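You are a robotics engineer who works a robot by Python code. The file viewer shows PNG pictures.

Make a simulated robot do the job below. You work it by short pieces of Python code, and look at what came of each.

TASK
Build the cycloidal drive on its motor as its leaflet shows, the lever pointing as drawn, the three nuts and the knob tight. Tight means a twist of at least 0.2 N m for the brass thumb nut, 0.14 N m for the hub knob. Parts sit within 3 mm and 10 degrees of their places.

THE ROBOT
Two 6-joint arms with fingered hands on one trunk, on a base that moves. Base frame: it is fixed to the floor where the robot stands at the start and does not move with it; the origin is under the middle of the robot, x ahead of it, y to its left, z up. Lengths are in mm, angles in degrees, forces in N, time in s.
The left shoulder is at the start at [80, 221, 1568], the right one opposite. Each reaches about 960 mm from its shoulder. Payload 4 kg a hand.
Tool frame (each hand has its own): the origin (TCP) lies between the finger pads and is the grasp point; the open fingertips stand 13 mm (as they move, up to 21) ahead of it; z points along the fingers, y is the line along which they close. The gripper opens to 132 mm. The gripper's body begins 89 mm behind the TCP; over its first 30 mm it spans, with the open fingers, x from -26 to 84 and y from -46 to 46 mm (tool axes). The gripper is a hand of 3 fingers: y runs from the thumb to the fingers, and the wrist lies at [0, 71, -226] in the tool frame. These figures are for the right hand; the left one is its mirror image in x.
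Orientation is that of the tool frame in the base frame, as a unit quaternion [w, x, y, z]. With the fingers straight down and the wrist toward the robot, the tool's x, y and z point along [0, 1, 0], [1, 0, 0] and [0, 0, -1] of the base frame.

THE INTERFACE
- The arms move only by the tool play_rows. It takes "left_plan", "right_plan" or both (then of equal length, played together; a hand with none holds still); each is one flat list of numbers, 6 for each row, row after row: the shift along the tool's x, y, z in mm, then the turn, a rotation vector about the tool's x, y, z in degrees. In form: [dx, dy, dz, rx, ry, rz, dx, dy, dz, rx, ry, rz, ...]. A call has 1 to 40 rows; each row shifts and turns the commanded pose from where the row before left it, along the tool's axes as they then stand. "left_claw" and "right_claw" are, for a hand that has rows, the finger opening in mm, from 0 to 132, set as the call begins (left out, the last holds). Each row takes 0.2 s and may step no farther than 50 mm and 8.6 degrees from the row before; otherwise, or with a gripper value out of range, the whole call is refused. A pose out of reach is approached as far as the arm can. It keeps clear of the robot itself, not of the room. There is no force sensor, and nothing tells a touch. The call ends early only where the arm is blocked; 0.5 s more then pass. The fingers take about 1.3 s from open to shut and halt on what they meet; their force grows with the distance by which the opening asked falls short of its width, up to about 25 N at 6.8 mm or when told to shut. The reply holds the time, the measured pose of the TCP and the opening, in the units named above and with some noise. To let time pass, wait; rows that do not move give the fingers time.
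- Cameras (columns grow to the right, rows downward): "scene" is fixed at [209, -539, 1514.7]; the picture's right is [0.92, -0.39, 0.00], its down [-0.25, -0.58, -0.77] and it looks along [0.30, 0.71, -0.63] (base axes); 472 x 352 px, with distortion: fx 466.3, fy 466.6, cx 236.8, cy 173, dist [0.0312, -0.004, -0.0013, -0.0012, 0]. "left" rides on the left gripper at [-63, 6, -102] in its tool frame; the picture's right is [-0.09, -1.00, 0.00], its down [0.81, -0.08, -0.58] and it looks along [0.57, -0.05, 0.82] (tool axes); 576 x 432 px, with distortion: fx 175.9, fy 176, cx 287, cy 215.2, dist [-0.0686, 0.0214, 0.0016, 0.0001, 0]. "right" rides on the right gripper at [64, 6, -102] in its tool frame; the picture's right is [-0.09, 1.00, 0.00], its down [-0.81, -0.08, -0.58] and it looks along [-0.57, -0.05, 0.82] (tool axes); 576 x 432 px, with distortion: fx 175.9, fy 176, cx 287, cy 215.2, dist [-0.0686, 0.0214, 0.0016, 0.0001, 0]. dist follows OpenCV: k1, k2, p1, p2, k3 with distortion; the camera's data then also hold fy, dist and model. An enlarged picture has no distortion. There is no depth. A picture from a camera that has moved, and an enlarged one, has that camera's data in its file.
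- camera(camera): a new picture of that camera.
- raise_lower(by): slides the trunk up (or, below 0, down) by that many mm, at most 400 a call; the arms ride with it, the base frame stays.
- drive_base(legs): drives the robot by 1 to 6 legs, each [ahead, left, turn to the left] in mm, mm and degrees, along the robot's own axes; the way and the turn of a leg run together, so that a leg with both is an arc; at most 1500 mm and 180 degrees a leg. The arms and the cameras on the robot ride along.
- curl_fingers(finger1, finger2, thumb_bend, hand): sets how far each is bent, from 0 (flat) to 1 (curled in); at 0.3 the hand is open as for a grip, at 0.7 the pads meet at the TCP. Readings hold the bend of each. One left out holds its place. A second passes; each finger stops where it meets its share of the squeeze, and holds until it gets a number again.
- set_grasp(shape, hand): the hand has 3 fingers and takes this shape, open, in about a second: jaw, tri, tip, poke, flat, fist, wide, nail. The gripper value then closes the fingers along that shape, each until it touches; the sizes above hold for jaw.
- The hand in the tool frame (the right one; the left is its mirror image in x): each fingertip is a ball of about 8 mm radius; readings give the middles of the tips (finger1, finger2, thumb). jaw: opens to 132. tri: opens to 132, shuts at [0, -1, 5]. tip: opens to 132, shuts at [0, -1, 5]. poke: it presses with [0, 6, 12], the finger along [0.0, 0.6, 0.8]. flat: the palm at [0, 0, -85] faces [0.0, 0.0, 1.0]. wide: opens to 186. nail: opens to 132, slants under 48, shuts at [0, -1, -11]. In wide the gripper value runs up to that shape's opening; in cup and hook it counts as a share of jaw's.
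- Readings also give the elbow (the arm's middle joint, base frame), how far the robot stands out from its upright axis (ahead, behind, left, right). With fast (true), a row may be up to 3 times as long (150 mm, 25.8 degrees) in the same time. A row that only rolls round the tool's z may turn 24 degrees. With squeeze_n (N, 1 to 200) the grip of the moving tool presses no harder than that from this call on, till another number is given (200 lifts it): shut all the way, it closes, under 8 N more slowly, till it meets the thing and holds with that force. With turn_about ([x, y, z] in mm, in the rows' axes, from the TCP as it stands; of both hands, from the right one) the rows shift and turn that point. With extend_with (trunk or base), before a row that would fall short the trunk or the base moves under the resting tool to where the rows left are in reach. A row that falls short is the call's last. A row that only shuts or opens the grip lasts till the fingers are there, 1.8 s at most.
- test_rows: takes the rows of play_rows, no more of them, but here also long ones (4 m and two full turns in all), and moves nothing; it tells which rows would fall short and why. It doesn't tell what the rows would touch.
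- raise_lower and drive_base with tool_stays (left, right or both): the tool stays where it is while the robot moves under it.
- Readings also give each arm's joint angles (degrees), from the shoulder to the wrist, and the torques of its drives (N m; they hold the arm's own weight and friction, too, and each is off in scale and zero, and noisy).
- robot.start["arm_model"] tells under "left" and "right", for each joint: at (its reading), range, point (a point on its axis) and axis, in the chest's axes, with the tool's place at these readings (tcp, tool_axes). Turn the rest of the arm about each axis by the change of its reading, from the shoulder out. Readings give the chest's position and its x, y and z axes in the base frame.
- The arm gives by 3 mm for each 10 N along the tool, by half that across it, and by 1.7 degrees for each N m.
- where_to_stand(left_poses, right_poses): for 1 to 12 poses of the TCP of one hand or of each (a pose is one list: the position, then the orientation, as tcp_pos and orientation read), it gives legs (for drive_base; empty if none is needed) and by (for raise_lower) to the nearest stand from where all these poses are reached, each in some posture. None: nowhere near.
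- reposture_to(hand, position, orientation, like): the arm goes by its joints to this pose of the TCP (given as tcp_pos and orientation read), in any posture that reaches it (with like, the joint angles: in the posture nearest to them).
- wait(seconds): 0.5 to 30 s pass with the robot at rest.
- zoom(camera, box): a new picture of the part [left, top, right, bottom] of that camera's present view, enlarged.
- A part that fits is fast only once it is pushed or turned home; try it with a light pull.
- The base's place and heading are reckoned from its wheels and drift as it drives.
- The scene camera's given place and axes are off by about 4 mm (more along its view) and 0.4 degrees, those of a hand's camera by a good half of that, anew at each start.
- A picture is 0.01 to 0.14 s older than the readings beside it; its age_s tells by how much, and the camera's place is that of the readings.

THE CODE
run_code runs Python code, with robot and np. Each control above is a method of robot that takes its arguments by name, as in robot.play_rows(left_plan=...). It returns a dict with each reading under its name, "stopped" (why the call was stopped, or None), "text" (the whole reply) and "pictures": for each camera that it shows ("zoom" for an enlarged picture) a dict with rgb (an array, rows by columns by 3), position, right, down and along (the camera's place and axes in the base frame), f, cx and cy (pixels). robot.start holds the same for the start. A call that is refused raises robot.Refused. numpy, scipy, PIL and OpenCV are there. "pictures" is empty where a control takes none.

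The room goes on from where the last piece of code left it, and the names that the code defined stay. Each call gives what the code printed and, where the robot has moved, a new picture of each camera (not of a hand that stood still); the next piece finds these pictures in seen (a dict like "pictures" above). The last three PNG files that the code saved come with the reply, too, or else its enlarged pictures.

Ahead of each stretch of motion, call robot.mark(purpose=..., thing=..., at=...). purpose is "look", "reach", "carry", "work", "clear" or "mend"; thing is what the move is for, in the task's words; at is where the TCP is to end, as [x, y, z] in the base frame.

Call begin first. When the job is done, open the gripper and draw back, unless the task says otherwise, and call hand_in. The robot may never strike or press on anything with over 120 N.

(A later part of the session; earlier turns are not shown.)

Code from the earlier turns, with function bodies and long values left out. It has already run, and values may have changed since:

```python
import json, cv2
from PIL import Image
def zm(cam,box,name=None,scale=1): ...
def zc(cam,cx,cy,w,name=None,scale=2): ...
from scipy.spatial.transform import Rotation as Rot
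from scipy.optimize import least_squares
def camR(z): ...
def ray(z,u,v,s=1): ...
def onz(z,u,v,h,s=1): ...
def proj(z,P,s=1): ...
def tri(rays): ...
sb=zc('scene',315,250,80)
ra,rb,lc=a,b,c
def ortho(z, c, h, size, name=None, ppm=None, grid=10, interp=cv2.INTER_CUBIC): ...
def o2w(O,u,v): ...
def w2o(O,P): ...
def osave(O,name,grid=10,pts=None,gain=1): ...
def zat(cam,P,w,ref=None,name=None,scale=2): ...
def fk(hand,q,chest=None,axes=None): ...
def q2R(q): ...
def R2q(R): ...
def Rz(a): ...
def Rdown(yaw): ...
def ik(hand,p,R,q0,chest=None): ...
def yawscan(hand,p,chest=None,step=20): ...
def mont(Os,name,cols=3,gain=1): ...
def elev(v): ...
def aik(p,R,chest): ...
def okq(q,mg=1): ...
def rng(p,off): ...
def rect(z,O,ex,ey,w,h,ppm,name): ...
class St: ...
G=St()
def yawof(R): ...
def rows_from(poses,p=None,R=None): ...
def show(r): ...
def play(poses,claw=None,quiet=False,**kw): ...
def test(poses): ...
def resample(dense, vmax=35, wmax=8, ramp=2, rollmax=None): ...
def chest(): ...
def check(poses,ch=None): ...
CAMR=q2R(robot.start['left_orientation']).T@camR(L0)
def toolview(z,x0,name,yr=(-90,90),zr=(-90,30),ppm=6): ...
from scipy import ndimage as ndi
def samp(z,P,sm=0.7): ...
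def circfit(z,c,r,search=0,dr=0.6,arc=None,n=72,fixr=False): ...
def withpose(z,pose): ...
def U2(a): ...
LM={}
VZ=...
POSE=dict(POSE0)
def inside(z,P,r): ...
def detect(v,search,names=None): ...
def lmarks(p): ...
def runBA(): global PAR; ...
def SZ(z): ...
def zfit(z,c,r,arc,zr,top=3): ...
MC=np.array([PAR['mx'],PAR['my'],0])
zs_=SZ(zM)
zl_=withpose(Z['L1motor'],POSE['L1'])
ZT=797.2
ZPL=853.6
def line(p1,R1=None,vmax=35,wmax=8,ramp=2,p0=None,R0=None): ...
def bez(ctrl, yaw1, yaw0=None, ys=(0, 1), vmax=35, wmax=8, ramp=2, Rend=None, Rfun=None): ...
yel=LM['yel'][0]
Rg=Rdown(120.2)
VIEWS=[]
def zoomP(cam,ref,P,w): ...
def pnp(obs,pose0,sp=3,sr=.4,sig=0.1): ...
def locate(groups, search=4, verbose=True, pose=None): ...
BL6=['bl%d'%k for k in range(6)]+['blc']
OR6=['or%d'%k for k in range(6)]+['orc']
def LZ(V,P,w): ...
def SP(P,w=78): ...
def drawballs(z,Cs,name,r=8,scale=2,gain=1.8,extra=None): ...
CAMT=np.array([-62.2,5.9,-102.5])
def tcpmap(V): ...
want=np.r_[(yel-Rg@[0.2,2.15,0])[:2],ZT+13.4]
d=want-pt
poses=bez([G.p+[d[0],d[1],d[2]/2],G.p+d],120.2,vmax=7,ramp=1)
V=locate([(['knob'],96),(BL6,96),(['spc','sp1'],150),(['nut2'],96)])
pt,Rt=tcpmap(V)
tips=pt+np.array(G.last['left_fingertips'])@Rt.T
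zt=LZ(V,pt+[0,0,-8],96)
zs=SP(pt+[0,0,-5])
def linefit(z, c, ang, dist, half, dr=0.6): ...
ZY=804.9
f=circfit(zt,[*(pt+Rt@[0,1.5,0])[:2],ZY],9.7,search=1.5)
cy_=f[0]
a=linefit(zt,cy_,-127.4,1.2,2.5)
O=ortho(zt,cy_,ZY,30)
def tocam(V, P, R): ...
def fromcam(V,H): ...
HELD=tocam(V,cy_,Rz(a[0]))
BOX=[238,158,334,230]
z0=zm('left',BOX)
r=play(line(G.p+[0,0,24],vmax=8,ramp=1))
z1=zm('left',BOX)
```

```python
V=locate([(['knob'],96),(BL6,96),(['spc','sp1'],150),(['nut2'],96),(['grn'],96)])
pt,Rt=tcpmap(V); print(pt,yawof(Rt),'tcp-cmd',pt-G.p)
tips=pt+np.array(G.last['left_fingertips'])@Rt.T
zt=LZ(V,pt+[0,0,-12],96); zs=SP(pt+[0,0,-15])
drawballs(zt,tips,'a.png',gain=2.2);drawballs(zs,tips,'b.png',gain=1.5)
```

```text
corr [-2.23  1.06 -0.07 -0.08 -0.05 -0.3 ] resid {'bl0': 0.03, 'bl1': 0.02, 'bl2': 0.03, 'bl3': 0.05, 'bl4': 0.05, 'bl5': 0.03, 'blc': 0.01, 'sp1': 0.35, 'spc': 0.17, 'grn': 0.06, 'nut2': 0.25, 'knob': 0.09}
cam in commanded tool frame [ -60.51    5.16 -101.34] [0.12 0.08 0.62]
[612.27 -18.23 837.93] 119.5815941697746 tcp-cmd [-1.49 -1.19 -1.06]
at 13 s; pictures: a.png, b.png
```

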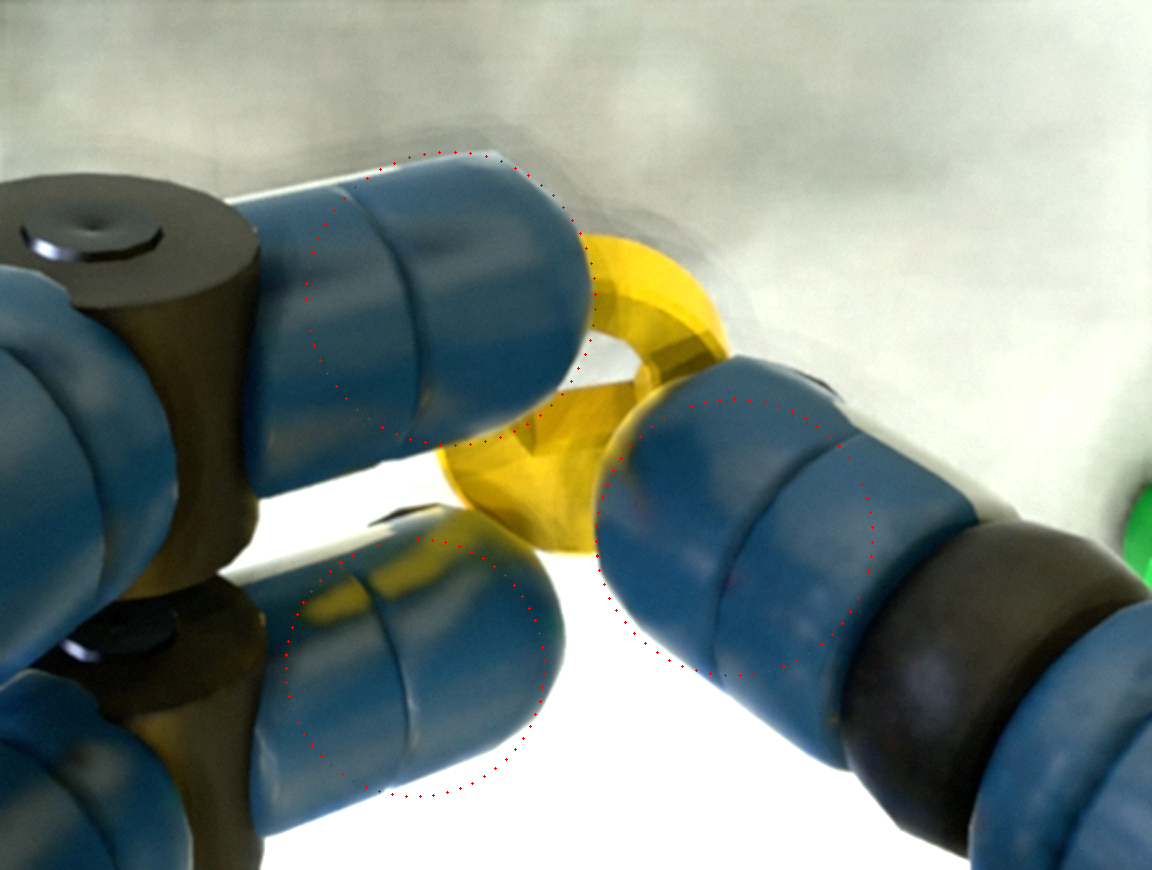

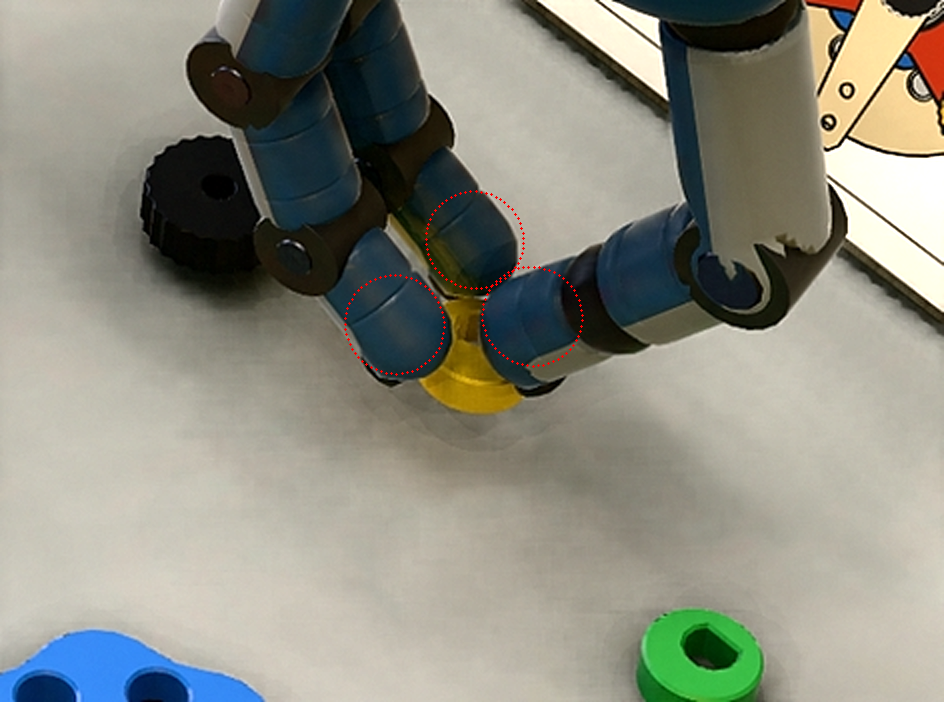

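```python
def circ(c,r,z,kind,n=60,a0=0,a1=360):
    a=np.radians(np.linspace(a0,a1,n,endpoint=False));N=np.c_[np.cos(a),np.sin(a),0*a]
    return dict(P=np.array([c[0],c[1],z])+r*N,T=np.c_[-np.sin(a),np.cos(a),0*a],N=N,kind=kind)
def seg(p,q,N,kind,n=12):
    p=np.array(p,float);q=np.array(q,float);s=np.linspace(0,1,n)[:,None];t=(q-p)/np.linalg.norm(q-p)
    return dict(P=p+s*(q-p),T=np.tile(t,(n,1)),N=np.tile(N,(n,1)).astype(float),kind=kind)
def cammodel(e):
    return [circ((e,0),9.8,-.4,'all'),circ((e,0),9.8,-7.6,'front'),seg((2.9,-2.7,-.45),(2.9,2.7,-.45),(-1,0,0),'all'),seg((2.9,-2.5,-7.55),(2.9,2.5,-7.55),(-1,0,0),'front',8),circ((0,0),4.3,-.45,'all',20,55,305)]
def mpts(model,pose,z):
    P=[];T=[]
    for e in model:
        Pw=pose[0]+e['P']@pose[1].T;Tw=e['T']@pose[1].T;Nw=e['N']@pose[1].T
        v=z['position']-Pw;v/=np.linalg.norm(v,axis=1)[:,None];h=v-np.outer(v@pose[1][:,2],pose[1][:,2]);h/=np.linalg.norm(h,axis=1)[:,None]
        d=(h*Nw).sum(1); k={'all':d>-2,'front':d>.25,'back':d<-.25}[e['kind']]
        P.append(e['P'][k]);T.append(e['T'][k])
    return np.vstack(P),np.vstack(T)
def pix(z,uv,sm=.7):
    key='_f%g'%sm
    if key not in z: z[key]=cv2.GaussianBlur(z['rgb'].astype(np.float32),(0,0),sm)
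    sh=uv.shape[:-1];uv=uv.reshape(-1,2)
    return np.stack([ndi.map_coordinates(z[key][...,k],[uv[:,1],uv[:,0]],order=1,mode='nearest') for k in range(3)],-1).reshape(sh+(3,))
def isfinger(c): return (c[...,2]>c[...,0]*1.25+2)&(c[...,2]<150)&(c[...,1]>c[...,2]*.55)
def fitmodel(model,pose,zs,free=(1,1,1,1,1,1),rng=(1.2,.8,.5,.4),good=None,prior=(3,3,3,8,8,8),name=None,gain=2,crop=None):
    free=np.array(free,bool);p0,R0=np.array(pose[0],float),pose[1];x=np.zeros(6)
    def po(x): return p0+x[:3],Rot.from_rotvec(np.radians(x[3:])).as_matrix()@R0
    for rg in rng:
        M=[];ps=po(x)
        for z in zs:
            P,T=mpts(model,ps,z);Pw=ps[0]+P@ps[1].T;uv=proj(z,Pw);t=proj(z,Pw+T@ps[1].T*.1)-uv;t/=np.linalg.norm(t,axis=1)[:,None];n=np.c_[-t[:,1],t[:,0]]
            ppm=z['f']/((ps[0]-z['position'])@camR(z))[2];w=max(rg*ppm,1.6);s=np.arange(-w,w+.01,.2)
            v=pix(z,uv[:,None]+n[:,None]*s[None,:,None]);g=np.linalg.norm(np.gradient(v,axis=1),axis=-1)/.2;k=g.argmax(1);e=uv+n*s[k][:,None]
            H,W=z['rgb'].shape[:2];o=max(2,.35*ppm);c1=pix(z,e+n*o);c0=pix(z,e-n*o)
            ok=(k>0)&(k<len(s)-1)&(g.max(1)>z.get('gmin',1.2))&(uv[:,0]>3)&(uv[:,0]<W-4)&(uv[:,1]>3)&(uv[:,1]<H-4)
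            ok&=good(c0,c1) if good else ~(isfinger(c0)|isfinger(c1))
            M.append((z,P[ok],e[ok],n[ok],ppm))
        def f(y):
            xx=x.copy();xx[free]=y;p,R=po(xx)
            return np.concatenate([((proj(z,p+P@R.T)-e)*n).sum(1)/ppm/.1 for z,P,e,n,ppm in M if len(P)]+[(xx/np.array(prior))[free]])
        s=least_squares(f,x[free],loss='cauchy',f_scale=1.2);x[free]=s.x
    ps=po(x); print('fit n',[len(m[1]) for m in M],'med res %.3f'%(np.median(abs(s.fun))*.1),'dx',x)
    if name:
        ims=[]
        for z,P,e,n,ppm in M:
            Pa,_=mpts(model,ps,z);uv=proj(z,ps[0]+Pa@ps[1].T);c=(uv.min(0)+uv.max(0))/2;w=(uv.max(0)-uv.min(0)).max()*.62;sc=350/w
            A=np.array([[sc,0,350-sc*c[0]],[0,sc,350-sc*c[1]]]);im=np.clip(cv2.warpAffine(z['rgb'],A,(700,700),flags=cv2.INTER_CUBIC)*float(z.get('gain',gain if z['f']<2000 else 1.3)),0,255).astype(np.uint8)
            for u,v in uv*sc+A[:,2]: cv2.circle(im,(int(round(u)),int(round(v))),2,(255,0,255),-1)
            for u,v in e*sc+A[:,2]: cv2.circle(im,(int(round(u)),int(round(v))),1,(0,255,255),-1)
            ims.append(im)
        Image.fromarray(np.hstack(ims)).save(name)
    return ps
def desc(ps): 
    zt_=ps[1][:,2]; return 'p %s heading %.1f tilt %.1f toward %.0f'%(ps[0].round(2),np.degrees(np.arctan2(ps[1][1,0],ps[1][0,0])),np.degrees(np.arccos(min(1,zt_[2]))),np.degrees(np.arctan2(zt_[1],zt_[0])))
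isy=lambda c:(c[...,0]>c[...,2]*2.2)
gy=lambda c0,c1:(isy(c0)|isy(c1))&~(isfinger(c0)|isfinger(c1))
cc,Rc=fromcam(V,HELD); init=(cc-Rc@[2,0,0]+[0,0,-3.5],Rc)
ps=fitmodel(cammodel(2),init,[zt,zs],good=gy,rng=(2,1.5,1,.6,.4),name='a.png'); print(desc(ps),Rt.T@(ps[0]+ps[1]@[2,0,0]-pt))
```

```text
fit n [55, 47] med res 0.084 dx [  0.9   -1.29  -0.03  -0.82   2.64 -11.43]
p [614.85 -16.99 825.53] heading -141.9 tilt 2.6 toward 15 [-0.9  -0.46 12.32]
at 13 s; pictures: a.png
```

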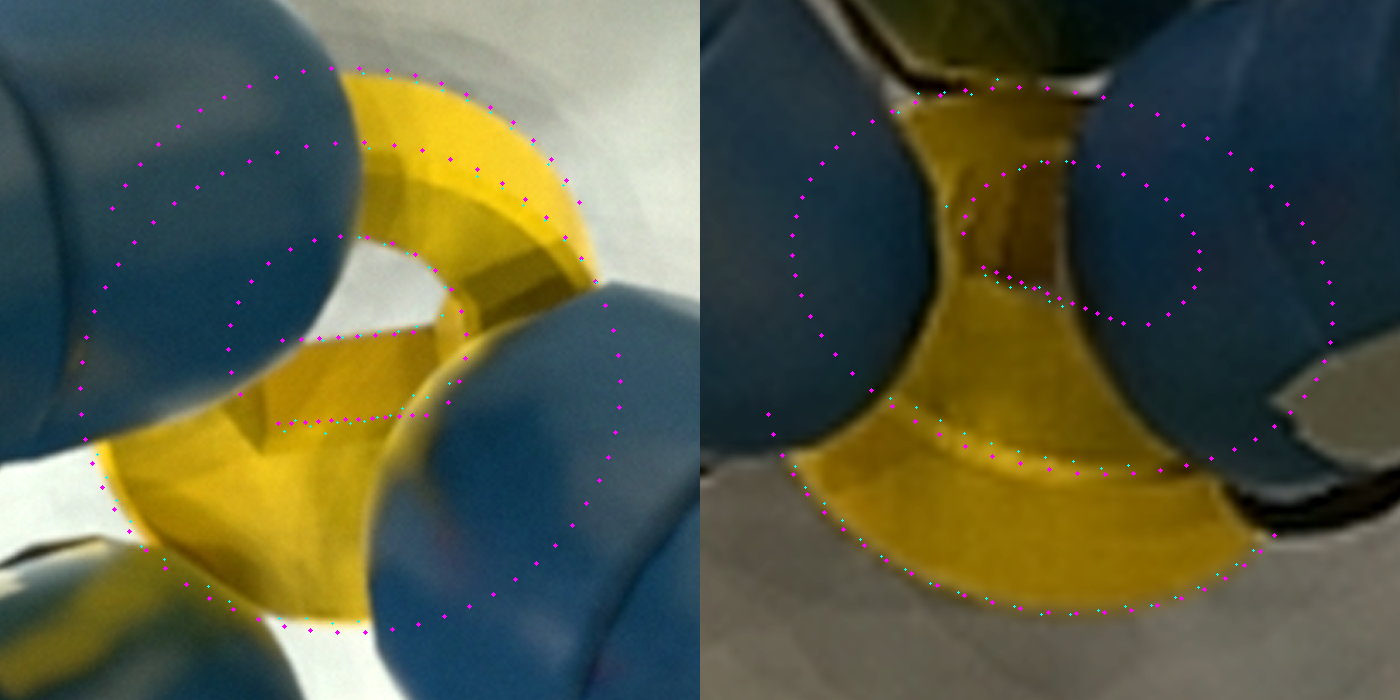

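```python
import io,contextlib
def score(model,ps,zs,good=None):
    tot=0
    for z in zs:
        P,T=mpts(model,ps,z);Pw=ps[0]+P@ps[1].T;uv=proj(z,Pw);t=proj(z,Pw+T@ps[1].T*.1)-uv;t/=np.linalg.norm(t,axis=1)[:,None];n=np.c_[-t[:,1],t[:,0]]
        c1=pix(z,uv+n*1.2);c0=pix(z,uv-n*1.2);d1=pix(z,uv+n*3);d0=pix(z,uv-n*3)
        g=np.linalg.norm(np.log(c1+8)-np.log(c0+8),axis=1); ok=good(d0,d1) if good else ~(isfinger(d0)|isfinger(d1))
        tot+=(np.minimum(g,.25)*ok).sum()
    return tot
def multifit(model,init,zs,n=30,sd=(1,1,1,7,7,3),seed=0,**kw):
    rs=np.random.RandomState(seed);out=[];name=kw.pop('name',None)
    for i in range(n):
        x=rs.randn(6)*np.array(sd)*(i>0)
        with contextlib.redirect_stdout(io.StringIO()):
            try: ps=fitmodel(model,(init[0]+x[:3],Rot.from_rotvec(np.radians(x[3:])).as_matrix()@init[1]),zs,**kw)
            except Exception as e: continue
        out.append((score(model,ps,zs,kw.get('good')),ps))
    out.sort(key=lambda t:-t[0])
    for s,ps in out[:4]: print('%.1f'%s,desc(ps))
    kw['rng']=(.35,)
    return fitmodel(model,out[0][1],zs,name=name,**kw)
ps=multifit(cammodel(2),(ps[0],Rc),[zt,zs],n=50,good=gy,rng=(1.5,1,.6,.4),name='a.png'); print(desc(ps),Rt.T@(ps[0]+ps[1]@[2,0,0]-pt))
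```

```text
27.2 p [614.78 -17.03 825.62] heading -136.3 tilt 3.4 toward -34
27.2 p [614.97 -17.37 825.7 ] heading -148.7 tilt 4.5 toward -54
27.1 p [614.72 -16.99 825.62] heading -134.5 tilt 3.2 toward -18
27.0 p [614.77 -17.09 825.7 ] heading -136.9 tilt 4.6 toward -64
fit n [55, 47] med res 0.085 dx [ 0.12 -0.31  0.09  1.67 -0.04 -9.63]
p [614.9  -17.34 825.71] heading -145.9 tilt 4.6 toward -60 [-0.76 -0.65 12.23]
at 13 s; pictures: a.png
```

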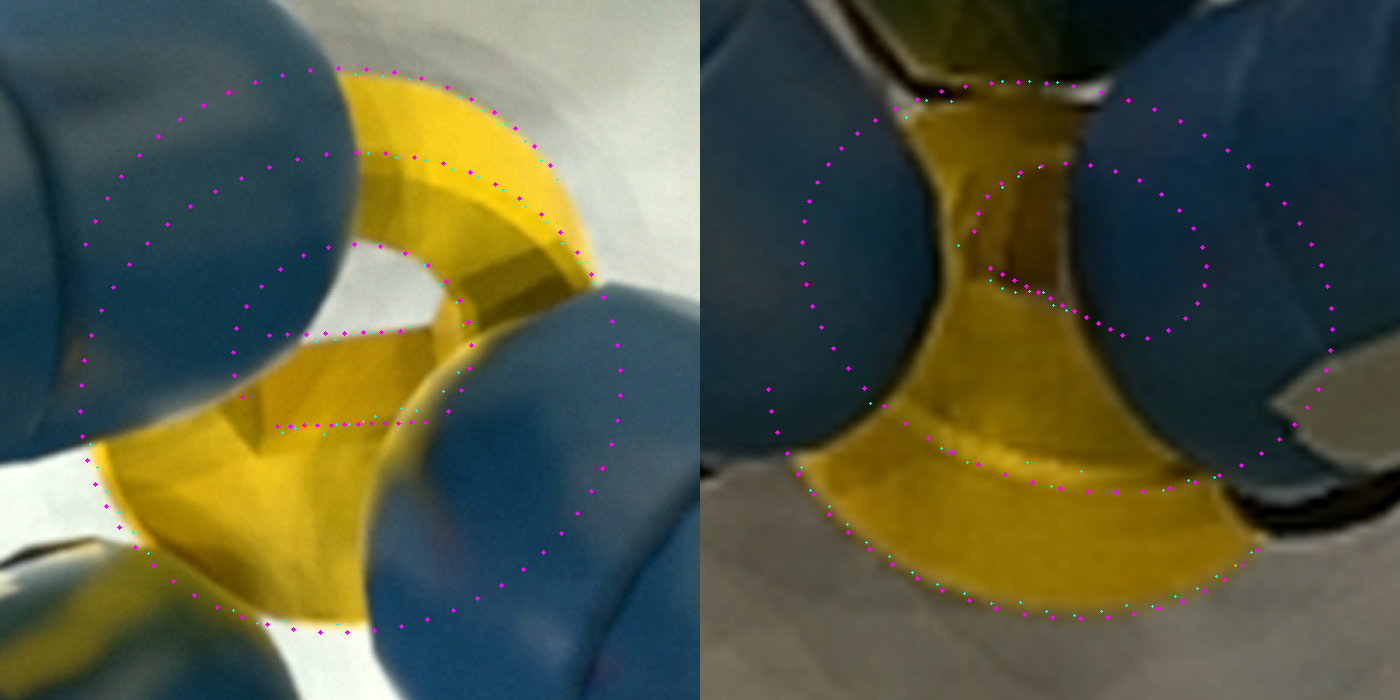

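```python
def cammodel(e,R=9.65,ch=.55,H=8):
    return [circ((e,0),R,-ch,'back'),circ((e,0),R-ch,0,'front'),circ((e,0),R,-H+ch,'front'),seg((2.9+ch,-2.9,0),(2.9+ch,2.9,0),(-1,0,0),'front'),seg((2.9,-2.5,-H+ch),(2.9,2.5,-H+ch),(-1,0,0),'front',10),
            seg((2.9,-2.7,-ch),(2.9,2.7,-ch),(1,0,0),'front'),circ((0,0),4.3,-ch,'front',20,55,305)]
g=LM['grn'][0]; zg=LZ(V,g,96); zgs=SZ(sb); zgr=withpose(ra,POSE['R0'])
pg=fitmodel(cammodel(-2),(np.r_[(g+2*U2(14.3))[:2],805.2],Rz(14.3)),[zg,zgs,zgr],rng=(.5,.4,.3),good=lambda a,b:np.ones(len(a),bool),name='b.png'); print(desc(pg))
ps=multifit(cammodel(2),(ps[0],Rc),[zt,zs],n=30,sd=(.5,.5,.5,4,4,3),good=gy,rng=(1,.6,.4,.3),name='a.png'); print(desc(ps),Rt.T@(ps[0]+ps[1]@[2,0,0]-pt))
```

```text
fit n [78, 78, 68] med res 0.072 dx [ 0.04  0.06 -0.1   0.09 -0.67  3.74]
p [624.95 -75.49 805.1 ] heading 18.0 tilt 0.7 toward -171
26.3 p [614.67 -17.05 825.63] heading -136.9 tilt 2.1 toward -42
26.3 p [614.68 -17.05 825.63] heading -137.0 tilt 1.9 toward -42
26.2 p [614.67 -17.04 825.63] heading -137.2 tilt 1.9 toward -41
26.0 p [614.7  -17.07 825.66] heading -137.4 tilt 2.4 toward -46
fit n [53, 47] med res 0.056 dx [ 0.01  0.   -0.02 -0.05  0.11 -0.8 ]
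p [614.69 -17.05 825.61] heading -137.7 tilt 2.1 toward -40 [-0.75 -0.58 12.31]
at 13 s; pictures: a.png
```

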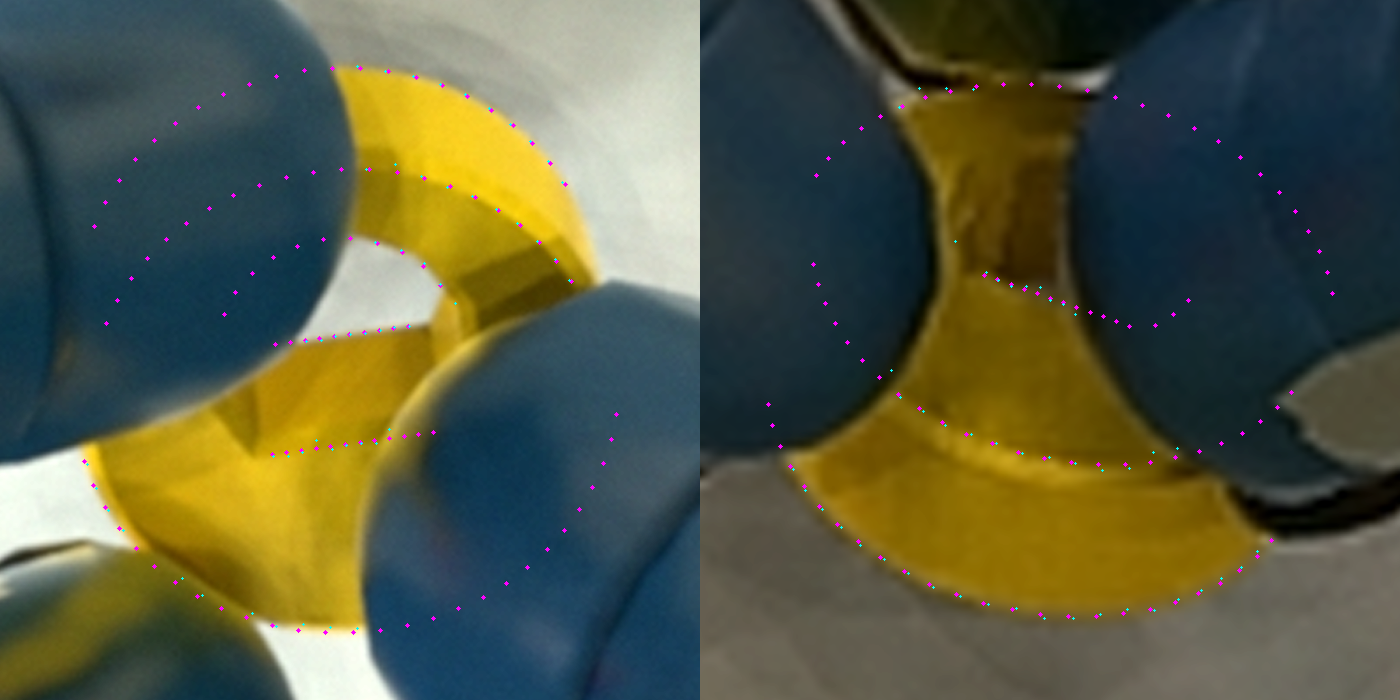

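```python
print(linefit(zgr,pg[0]*[1,1,0]+[0,0,804.6],14.3,2.9,2.5,.3),linefit(zgs,pg[0]*[1,1,0]+[0,0,804.6],14.3,2.9,2.5,.4),linefit(zt,ps[0]+[0,0,-7.45],-137,2.9,1.5,.4))
HELD=tocam(V,*ps)
def intool(V,ps):
    pt,Rt=tcpmap(V); return Rt.T@(ps[0]-pt),Rt.T@ps[1]
Ht=intool(V,ps)
OFF=np.array([-0.5,-0.6,-1.5]); DYAW=-0.6   # map minus commanded
yaw1=120.2+(-82.6-(-136.5)); R1=Rdown(yaw1)
tgt=MC+[0,0,869.6+8+5]-Rdown(yaw1+DYAW)@Ht[0]-OFF; print(yaw1,tgt)
poses=bez([G.p+[-20,30,70],tgt+[20,-110,50],tgt+[0,0,45],tgt],yaw1,ys=(0.1,0.85),vmax=32,ramp=3); print(check(poses))
for p,R in poses[-9:]: print(p,np.linalg.norm((p-MC)[:2]).round(0))
```

```text
(np.float64(8.35335387025944), np.float64(3.2954508889611454), 0.04294598807302333) (np.float64(16.022364438180443), np.float64(2.8873822684856103), 0.033025546506489895) (np.float64(-135.7438331769223), np.float64(2.9904159266383132), 0.019967684440309705)
174.10000000000002 [499.75 348.94 896.42]
17 rows; q min [ -5.  -4.   0.  69.  30. -72. 111.] max [ 44.  10.   0.  99.  38. -59. 128.] jump 5.0
True
[545.68 174.44 922.33] 182.0
[537.25 203.   926.22] 153.0
[529.05 231.76 928.83] 123.0
[521.12 260.7  929.89] 93.0
[513.52 289.72 928.81] 63.0
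[506.45 318.47 924.06] 33.0
[501.89 338.55 915.23] 13.0
[499.99 347.69 903.77] 3.0
[499.75 348.94 896.42] 2.0
at 13 s; pictures: none, as the robot has not moved
```

```python
r=play(poses)
PINS=['pin%d'%k for k in range(7)]
V=locate([(['pin2','pin3'],130),(['pin0','pin6'],96),(['pin1','stud0'],130),(['pin4','stud1'],130),(['nut3'],96)])
pt,Rt=tcpmap(V); print(pt,yawof(Rt),'tcp-cmd',pt-G.p)
init=fromcam(V,HELD)
zt=LZ(V,init[0]+[0,0,-4],96); zs=SP(init[0])
Image.fromarray(cv2.resize(zs['rgb'],None,fx=2,fy=2,interpolation=cv2.INTER_CUBIC)).save('b.png')
ps=fitmodel(cammodel(2),init,[zt,zs],good=gy,rng=(1,.6,.4,.3),name='a.png'); print(desc(ps),intool(V,ps)[0],Ht[0])
```

```text
t 17.0 stop None | tcp [501.  347.1 895.6] yaw 173.84 | err [ 1.25 -1.84 -0.82] [-0.24  0.09 -0.26] | w 8.9
   tips [[-12.5, 8.1, 3.9], [12.4, 8.9, 3.8], [-0.4, -9.1, 1.0]] q [43.7, 0.6, 0.0, 88.9, 32.8, -65.1, 122.8] chest [75.1, -129.8, 1538.6]
corr [ 0.73 -0.75 -0.19  0.02  0.37 -0.29] resid {'pin0': 0.27, 'pin2': 0.18, 'pin3': 0.81, 'pin4': 0.49, 'stud0': 0.03, 'stud1': 0.05, 'nut3': 0.92}
cam in commanded tool frame [ -61.8     2.29 -101.2 ] [-0.55  0.32  0.29]
[501.96 347.71 895.41] 173.8093294769988 tcp-cmd [ 2.2  -1.23 -1.01]
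fit n [51, 30] med res 0.059 dx [-0.03  0.35  0.25 -0.9  -0.81 -1.14]
p [502.23 350.68 883.33] heading -84.6 tilt 2.5 toward 38 [-3.05 -0.07 12.06] [-2.7  -0.14 12.32]
at 17 s; pictures: scene, left, b.png, a.png
```

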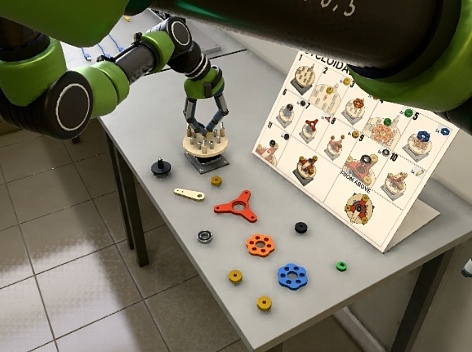

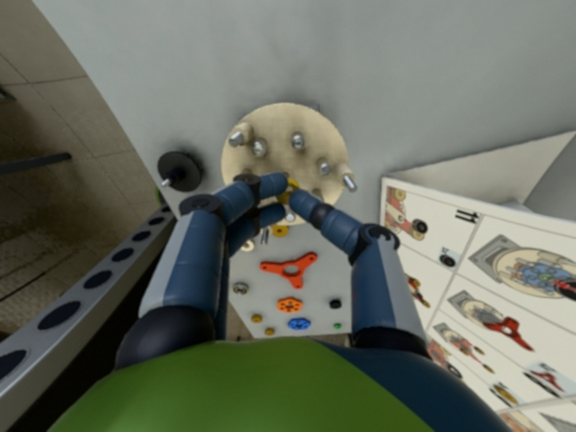

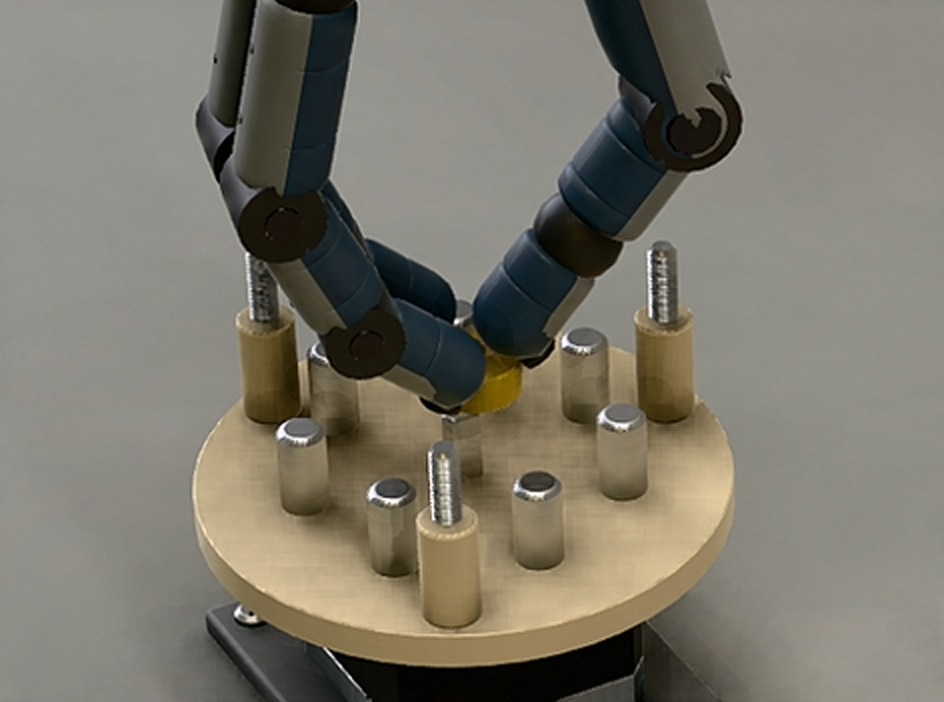

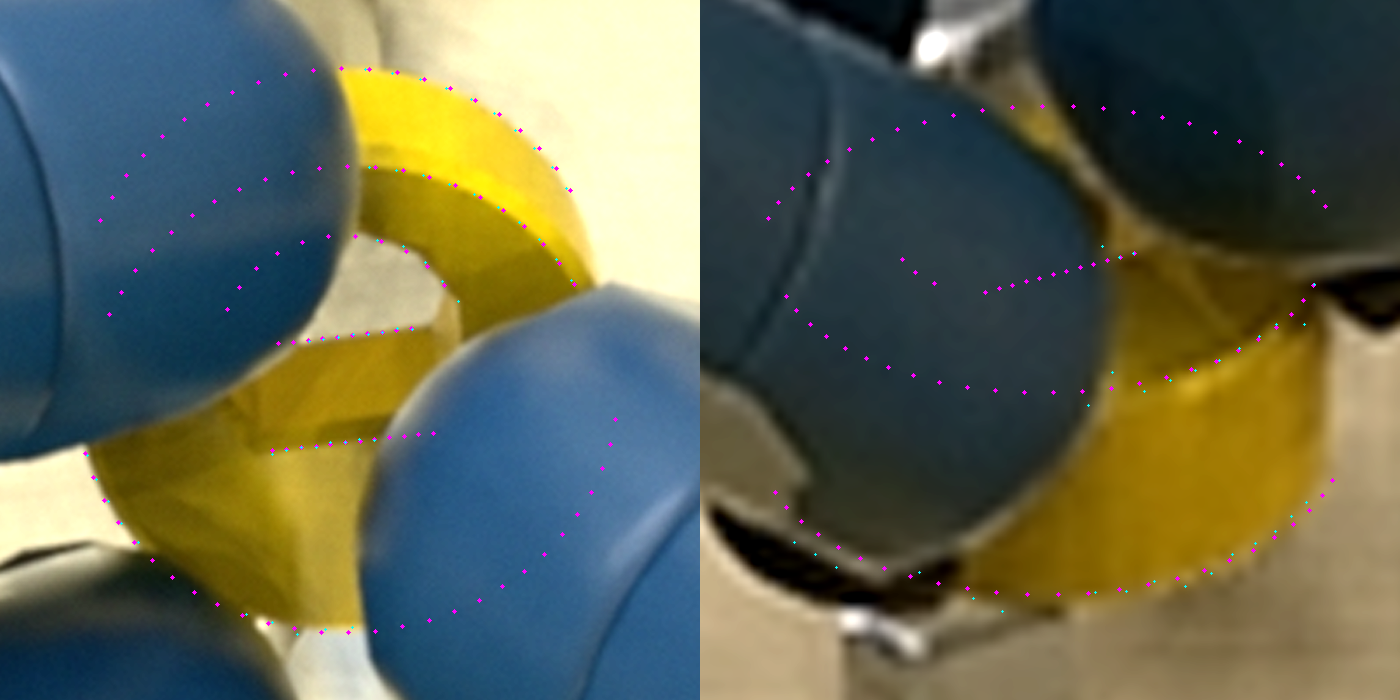

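```python
MY=PAR['myaw']
def motorpts():
    P=[MC+[0,0,ZPL]+55*U2(a) for a in range(0,360,3)]
    for k in range(7):
        c=LM['pin%d'%k][0]; P+=[c+3.5*U2(a) for a in range(0,360,20)]+[c*[1,1,0]+[0,0,ZPL]+5*U2(a) for a in range(0,360,20)]
    for k in range(3):
        c=LM['stud%d'%k][0]; P+=[c+2.05*U2(a) for a in range(0,360,30)]+[c*[1,1,0]+[0,0,875.7]+6*U2(a) for a in range(0,360,15)]
    return np.array(P)
zw=LZ(V,MC+[0,8,865],170)
drawballs(zw,[],'a.png',gain=1.2,extra=motorpts())
drawballs(zs,[],'b.png',gain=1.2,extra=motorpts())
```

```text
at 17 s; pictures: a.png, b.png
```

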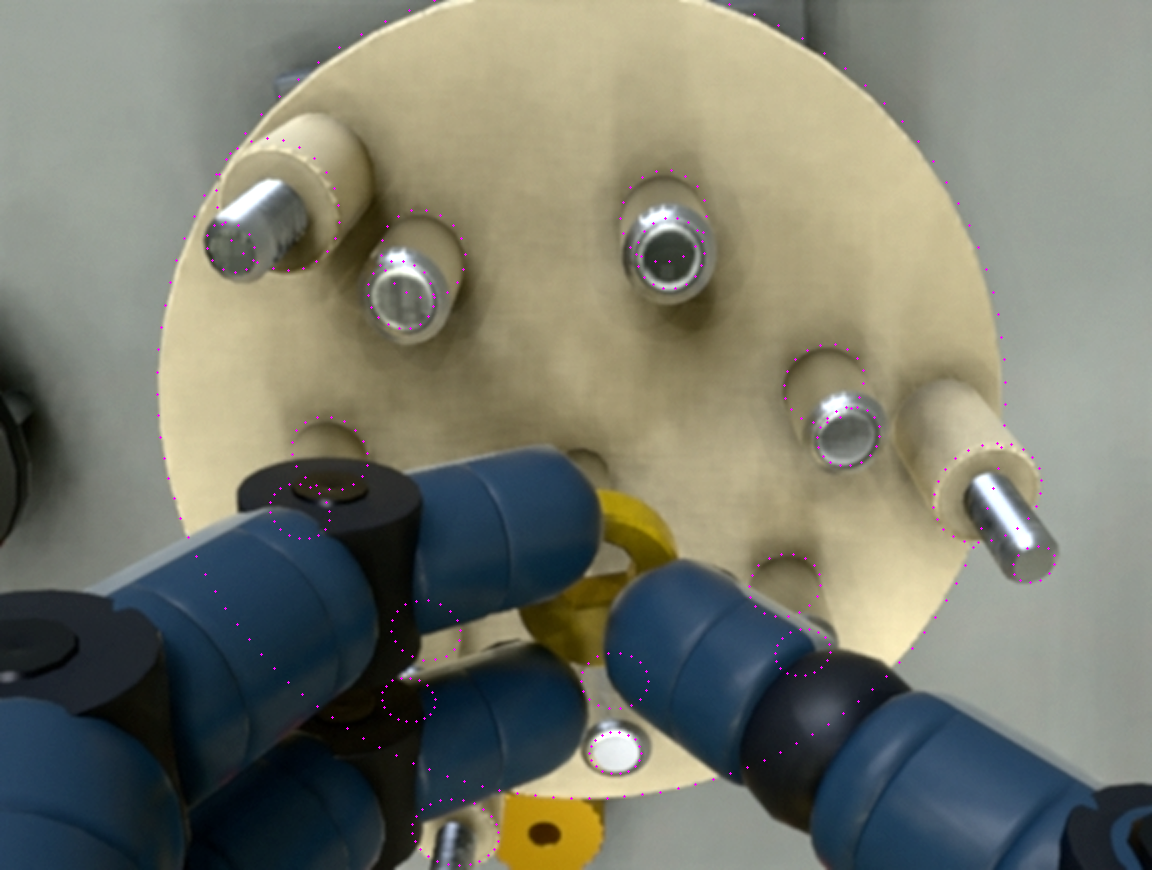

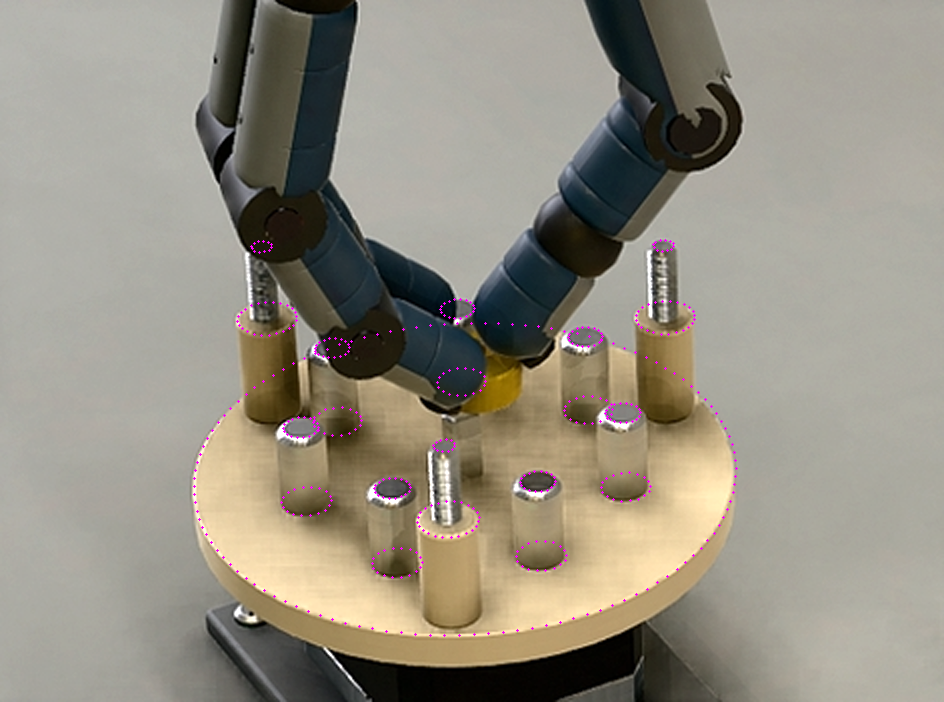

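```python
def vert(c,r,z0,z1,n=6): return dict(cyl=(np.array([c[0],c[1]]),r,z0,z1,n))
_mp=mpts
def mpts(model,pose,z):
    m=[]
    for e in model:
        if 'cyl' in e:
            c,r,z0,z1,n=e['cyl']; o=pose[1].T@(z['position']-pose[0]); v=o[:2]-c; d=np.linalg.norm(v)
            if d<r*2.5: continue
            a=np.degrees(np.arctan2(v[1],v[0]));b=np.degrees(np.arccos(r/d))
            for s in(1,-1):
                q=np.r_[c,0]+r*U2(a+s*b); m.append(seg(q+[0,0,z0],q+[0,0,z1],U2(a+s*b),'all',n))
        else: m.append(e)
    return _mp(m,pose,z)
def motormodel(stage=0):
    m=[circ((0,0),54.9,-0.3,'back',120),circ((0,0),54.9,-7.2,'front',120)]
    for k in range(7):
        c=33*U2(-90+k*360/7)
        if stage==0: m+=[circ(c,5,0,'front',16)]
        m+=[circ(c,5,16.5,'back',16),vert(c,5,2,15,5)]
    for k in range(3):
        c=47*U2(120*k); m+=[circ(c,6,0,'front',20),vert(c,6,2,20,6)]
        if stage<2: m+=[vert(c,2.95,25,37,6),circ(c,2.95,38.6,'back',12)]
    return m
anyg=lambda a,b:np.ones(len(a),bool)
for z,nm in((zs_,'S'),(zl_,'L1')):
    for r_ in (54.9,):
        print(nm,'bottom',zfit(z,MC,55,(-170,-50),(842,855)))
mo=fitmodel(motormodel(),(MC+[0,0,ZPL],Rz(MY)),[zs_,zl_],free=(1,1,1,0,0,1),rng=(.8,.6,.5),good=anyg,name='a.png',gain=1.1);print(desc(mo))
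```

```text
S bottom [(np.float64(846.05), 7.53), (np.float64(853.3), 5.69), (np.float64(842.5), 0.89)]
L1 bottom [(np.float64(848.5), 0.61), (np.float64(850.1), 0.61), (np.float64(849.6), 0.61)]
fit n [342, 240] med res 0.130 dx [-0.2   0.3  -0.13  0.    0.    0.07]
p [499.5  351.31 853.47] heading 7.5 tilt 0.0 toward 0
at 17 s; pictures: a.png
```

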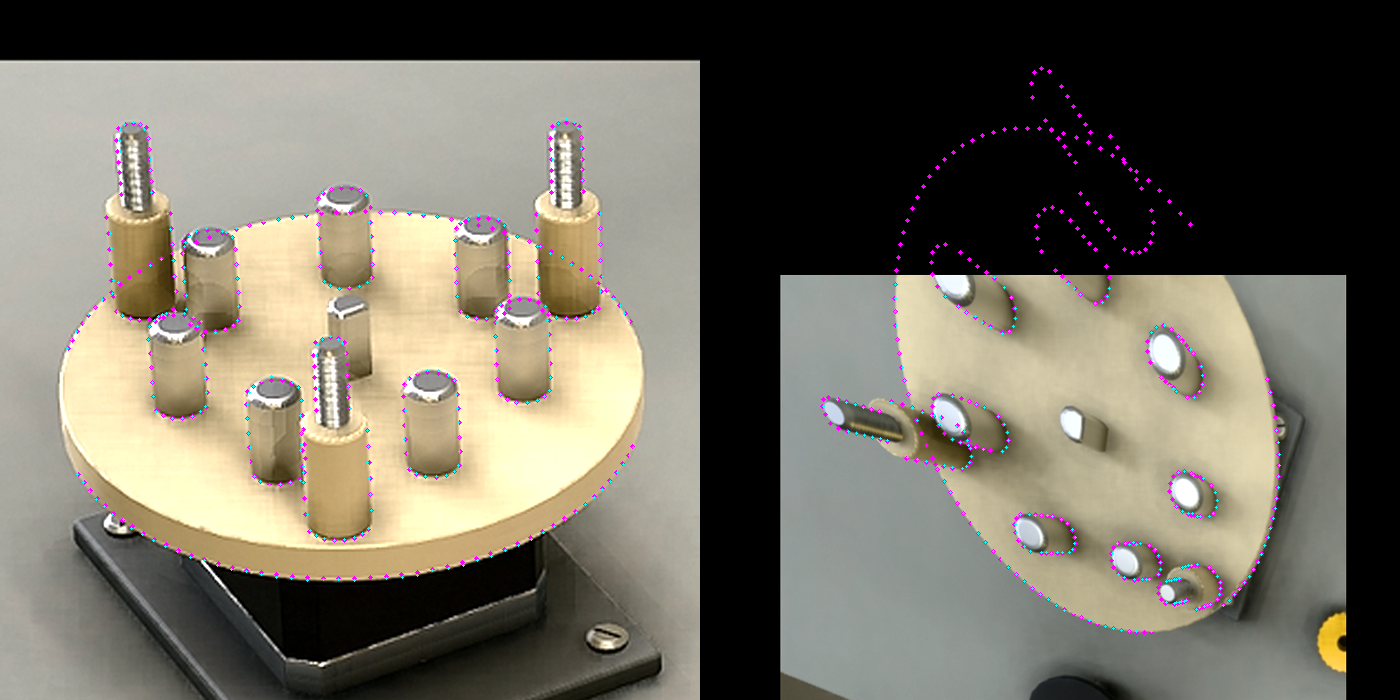

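```python
MC=mo[0]*[1,1,0]; MY=7.45; ZPL=853.5; MPOSE=(MC+[0,0,ZPL],Rz(MY))
def motormodel(stage=0):
    m=[circ((0,0),54.9,-0.3,'back',150)]
    for k in range(7):
        c=33*U2(-90+k*360/7)
        if stage==0: m+=[circ(c,5,0,'front',16)]
        if stage<2: m+=[circ(c,5,16.5,'back',16)]
    for k in range(3):
        c=47*U2(120*k); m+=[circ(c,6,0,'front',20),vert(c,6,2,20,6)]
        if stage<2: m+=[vert(c,2.95,25,37,6),circ(c,2.95,38.6,'back',12)]
    return m
isdark=lambda c:c.max(-1)<45
gm=lambda a,b:~(isfinger(a)|isfinger(b)|isdark(a)|isdark(b))
def edgesM(z,model,ps,rg,good):
    P,T=mpts(model,ps,z);Pw=ps[0]+P@ps[1].T;uv=proj(z,Pw);t=proj(z,Pw+T@ps[1].T*.1)-uv;t/=np.linalg.norm(t,axis=1)[:,None];n=np.c_[-t[:,1],t[:,0]]
    ppm=z['f']/((ps[0]-z['position'])@camR(z))[2];w=max(rg*ppm,1.6);s=np.arange(-w,w+.01,.2)
    v=pix(z,uv[:,None]+n[:,None]*s[None,:,None]);g=np.linalg.norm(np.gradient(v,axis=1),axis=-1)/.2;k=g.argmax(1);e=uv+n*s[k][:,None]
    H,W=z['rgb'].shape[:2];o=max(2,.35*ppm);c1=pix(z,e+n*o);c0=pix(z,e-n*o)
    ok=(k>0)&(k<len(s)-1)&(g.max(1)>2)&(uv[:,0]>3)&(uv[:,0]<W-4)&(uv[:,1]>3)&(uv[:,1]<H-4)&good(c0,c1)
    return Pw[ok],e[ok],n[ok],ppm
def locM(stage=0,groups=(),name=None,w=190,extra=(),guess=None,rngs=(2.5,1.5,1,.6,.5)):
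    ref=robot.camera(camera='left')['pictures']['left']; pose0=(np.array(ref['position'],float),camR(ref))
    Rc=Rz(DYAW)@G.R@CAMR; pose1=guess or ((pose0[0]+G.p+OFF+G.R@CAMT)/2,Rc)
    z=zoomP('left',withpose(ref,pose1),MC+[0,0,862],w); model=motormodel(stage)+list(extra); x=np.zeros(6)
    def po(x): return pose1[0]+x[:3],Rot.from_rotvec(np.radians(x[3:])).as_matrix()@pose1[1]
    zs=[];names=[]
    for ns,ww in groups: zs.append(zoomP('left',ref,np.mean([LM[n][0] for n in ns],0),ww)); names+=ns
    obs={}
    for i,rg in enumerate(rngs):
        Pw,e,n,ppm=edgesM(withpose(z,po(x)),model,MPOSE,rg,gm)
        if names and i in(2,4):
            VZ['cur']=zs;POSE['cur']=po(x);obs=detect('cur',3.5 if i==2 else .6,names);obs={k:o for k,o in obs.items() if o['res']<0.2 and abs(o['r']-LM[k][1])<0.6}
        def f(y):
            p,R=po(y);res=[((proj(withpose(z,(p,R)),Pw)-e)*n).sum(1)/ppm/.12,y[:3]/2.5,y[3:]/.35]
            for k,o in obs.items():
                Q=(LM[k][0]-p)@R;res.append((Q[:2]/Q[2]-o['xy'])*Q[2]/.2)
            return np.concatenate(res)
        s=least_squares(f,x,loss='cauchy',f_scale=1.2);x=s.x
    V=dict(pose=po(x),pose0=pose0,cmd=(G.p.copy(),G.R.copy()),r=G.last,ref=withpose(ref,po(x)),zw=withpose(z,po(x)));VIEWS.append(V)
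    pt,Rt=tcpmap(V)
    print('locM n',len(Pw),'med %.3f'%(np.median(abs(s.fun[:len(Pw)]))*.12),'far',len(obs),'%.2f'%(np.median(abs(s.fun[len(Pw)+6:]))*.2 if obs else 0),'| tcp',pt,'tcp-cmd',pt-G.p,'rot',np.degrees(Rot.from_matrix(Rt@G.R.T).as_rotvec()))
    if name:
        P,_=mpts(model,MPOSE,V['zw']);drawballs(V['zw'],[],name,gain=1.2,extra=MPOSE[0]+P@MPOSE[1].T)
    return V
V=locM(0,[(['spc','sp0','sp1','sp2'],96),(OR6,96)],name='b.png')
zt=withpose(zt,V['pose']); init=fromcam(V,HELD); print(desc(init))
ps=fitmodel(cammodel(2)+[vert((2,0),9.65,-7,-1,8)],init,[zt,zs],good=gy,rng=(1,.6,.4,.3),name='a.png'); print(desc(ps),intool(V,ps)[0],Ht[0])
print('bottom of hole - shaft',ps[0]-8*ps[1][:,2]-MC, linefit(zt,ps[0]+[0,0,-7.45],-83,2.9,1.5,.4))
```

```text
locM n 203 med 0.080 far 11 0.06 | tcp [501.51 348.35 895.59] tcp-cmd [ 1.76 -0.59 -0.82] rot [-0.07  0.12 -0.31]
p [501.92 351.01 883.27] heading -83.5 tilt 2.4 toward 12
fit n [53, 40] med res 0.031 dx [-0.09  0.08 -0.35 -1.14 -0.31  0.69]
p [501.82 351.09 882.93] heading -82.8 tilt 2.6 toward 40 [-2.77 -0.04 12.66] [-2.7  -0.14 12.32]
bottom of hole - shaft [  2.05  -0.45 874.94] (np.float64(-81.82280983885292), np.float64(3.147016746482841), 0.02016758712013705)
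at 17 s; pictures: b.png, a.png
```

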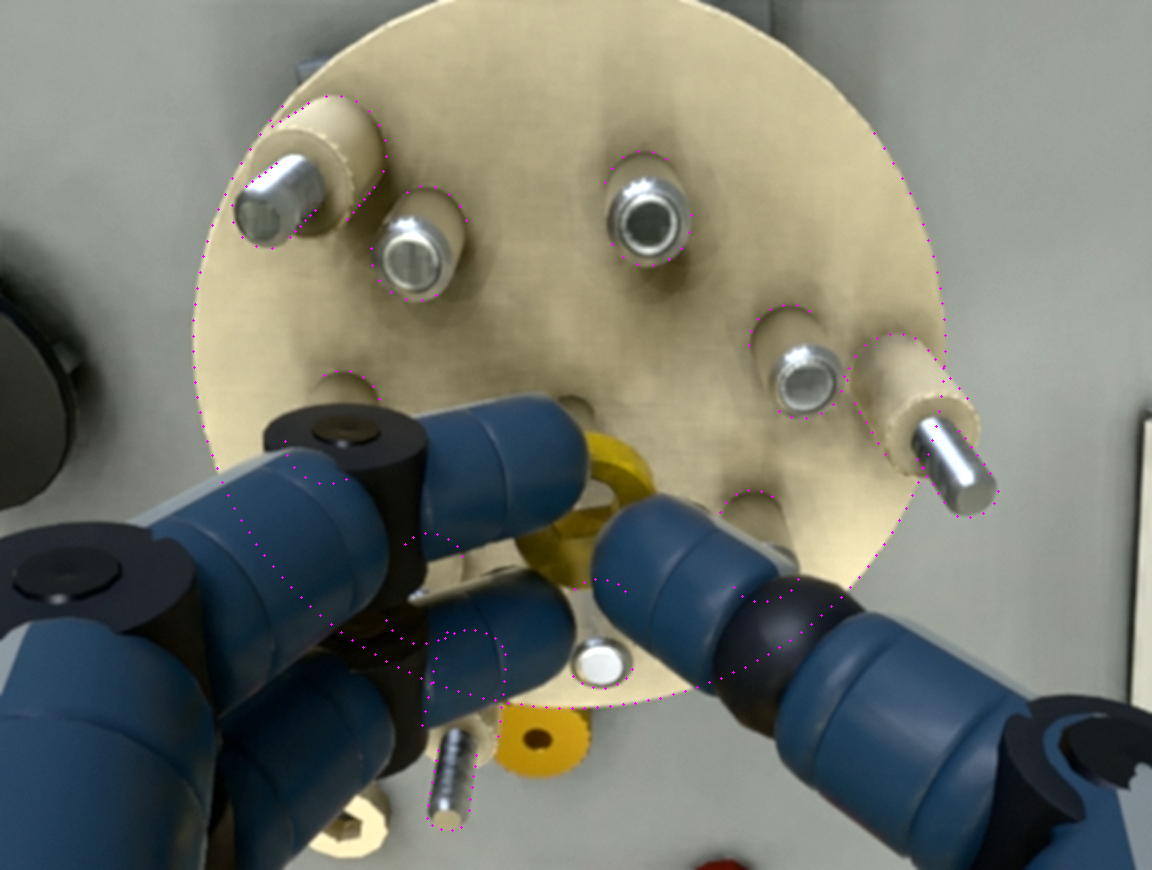

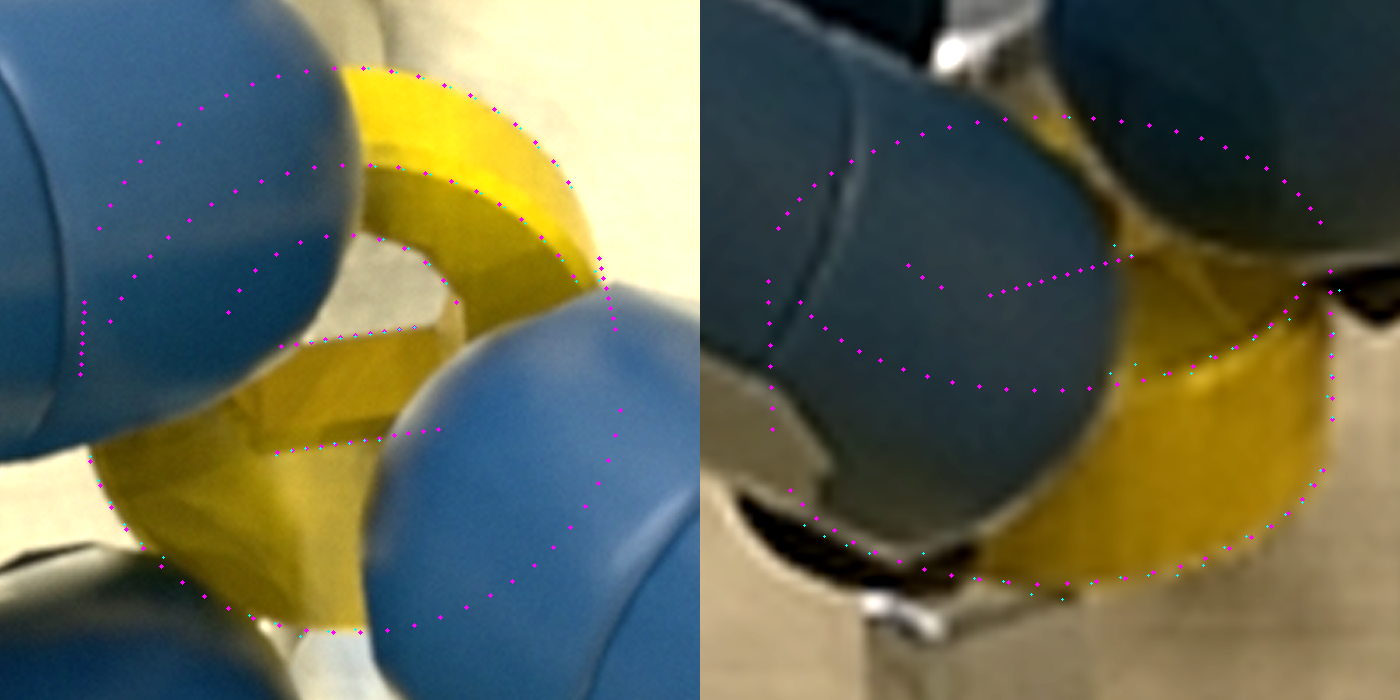

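```python
def aligned(V,ps,pd,rotgain=1.0):
    # commanded pose that takes the part from ps to pd
    pt,Rt=tcpmap(V); dR=Rot.from_rotvec(Rot.from_matrix(pd[1]@ps[1].T).as_rotvec()*rotgain).as_matrix()
    return G.p+(pd[0]+dR@(pt-ps[0]))-pt, dR@G.R
pn,Rn=aligned(V,ps,(MC+[0,0,869.5+1+8],Rz(MY-90)),0.8); print(pn-G.p)
mid=(pn+[0,0,2],Rn)
r=play([mid,(pn,Rn)])
def measure_cam(e,stage=0,groups=None,name='a.png',good=gy):
    global V,ps,zt,zs
    V=locM(stage,groups if groups is not None else [(['spc','sp0','sp1','sp2'],96)])
    init=fromcam(V,HELD); zt=LZ(V,init[0]+[0,0,-4],96); zs=SP(init[0])
    ps=fitmodel(cammodel(e)+[vert((e,0),9.65,-7,-1,8)],init,[zt,zs],good=good,rng=(1,.6,.4,.3),name=name); print(desc(ps),'in tool',intool(V,ps)[0])
    print('bottom of hole - shaft',ps[0]-8*ps[1][:,2]-MC)
HELD=tocam(V,*ps)
measure_cam(2)
```

```text
[-2.66 -0.07 -4.51]
t 17.8 stop None | tcp [498.5 346.  892.6] yaw 173.82 | err [ 1.41 -2.87  0.7 ] [ 0.14  0.14 -0.5 ] | w 8.9
   tips [[-12.5, 8.1, 3.9], [12.4, 8.9, 3.8], [-0.4, -9.1, 1.0]] q [44.0, -1.0, 0.0, 89.6, 33.8, -62.6, 120.5] chest [74.7, -130.1, 1538.6]
locM n 210 med 0.081 far 4 0.08 | tcp [498.47 348.15 891.58] tcp-cmd [ 1.38 -0.72 -0.32] rot [ 0.1   0.03 -0.58]
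fit n [56, 37] med res 0.052 dx [-0.06  0.01  0.01 -0.13 -0.5   0.57]
p [499.09 351.22 879.02] heading -82.3 tilt 0.4 toward 125 in tool [-2.77  0.02 12.65]
bottom of hole - shaft [ -0.38  -0.13 871.02]
at 18 s; pictures: scene, left, a.png
```

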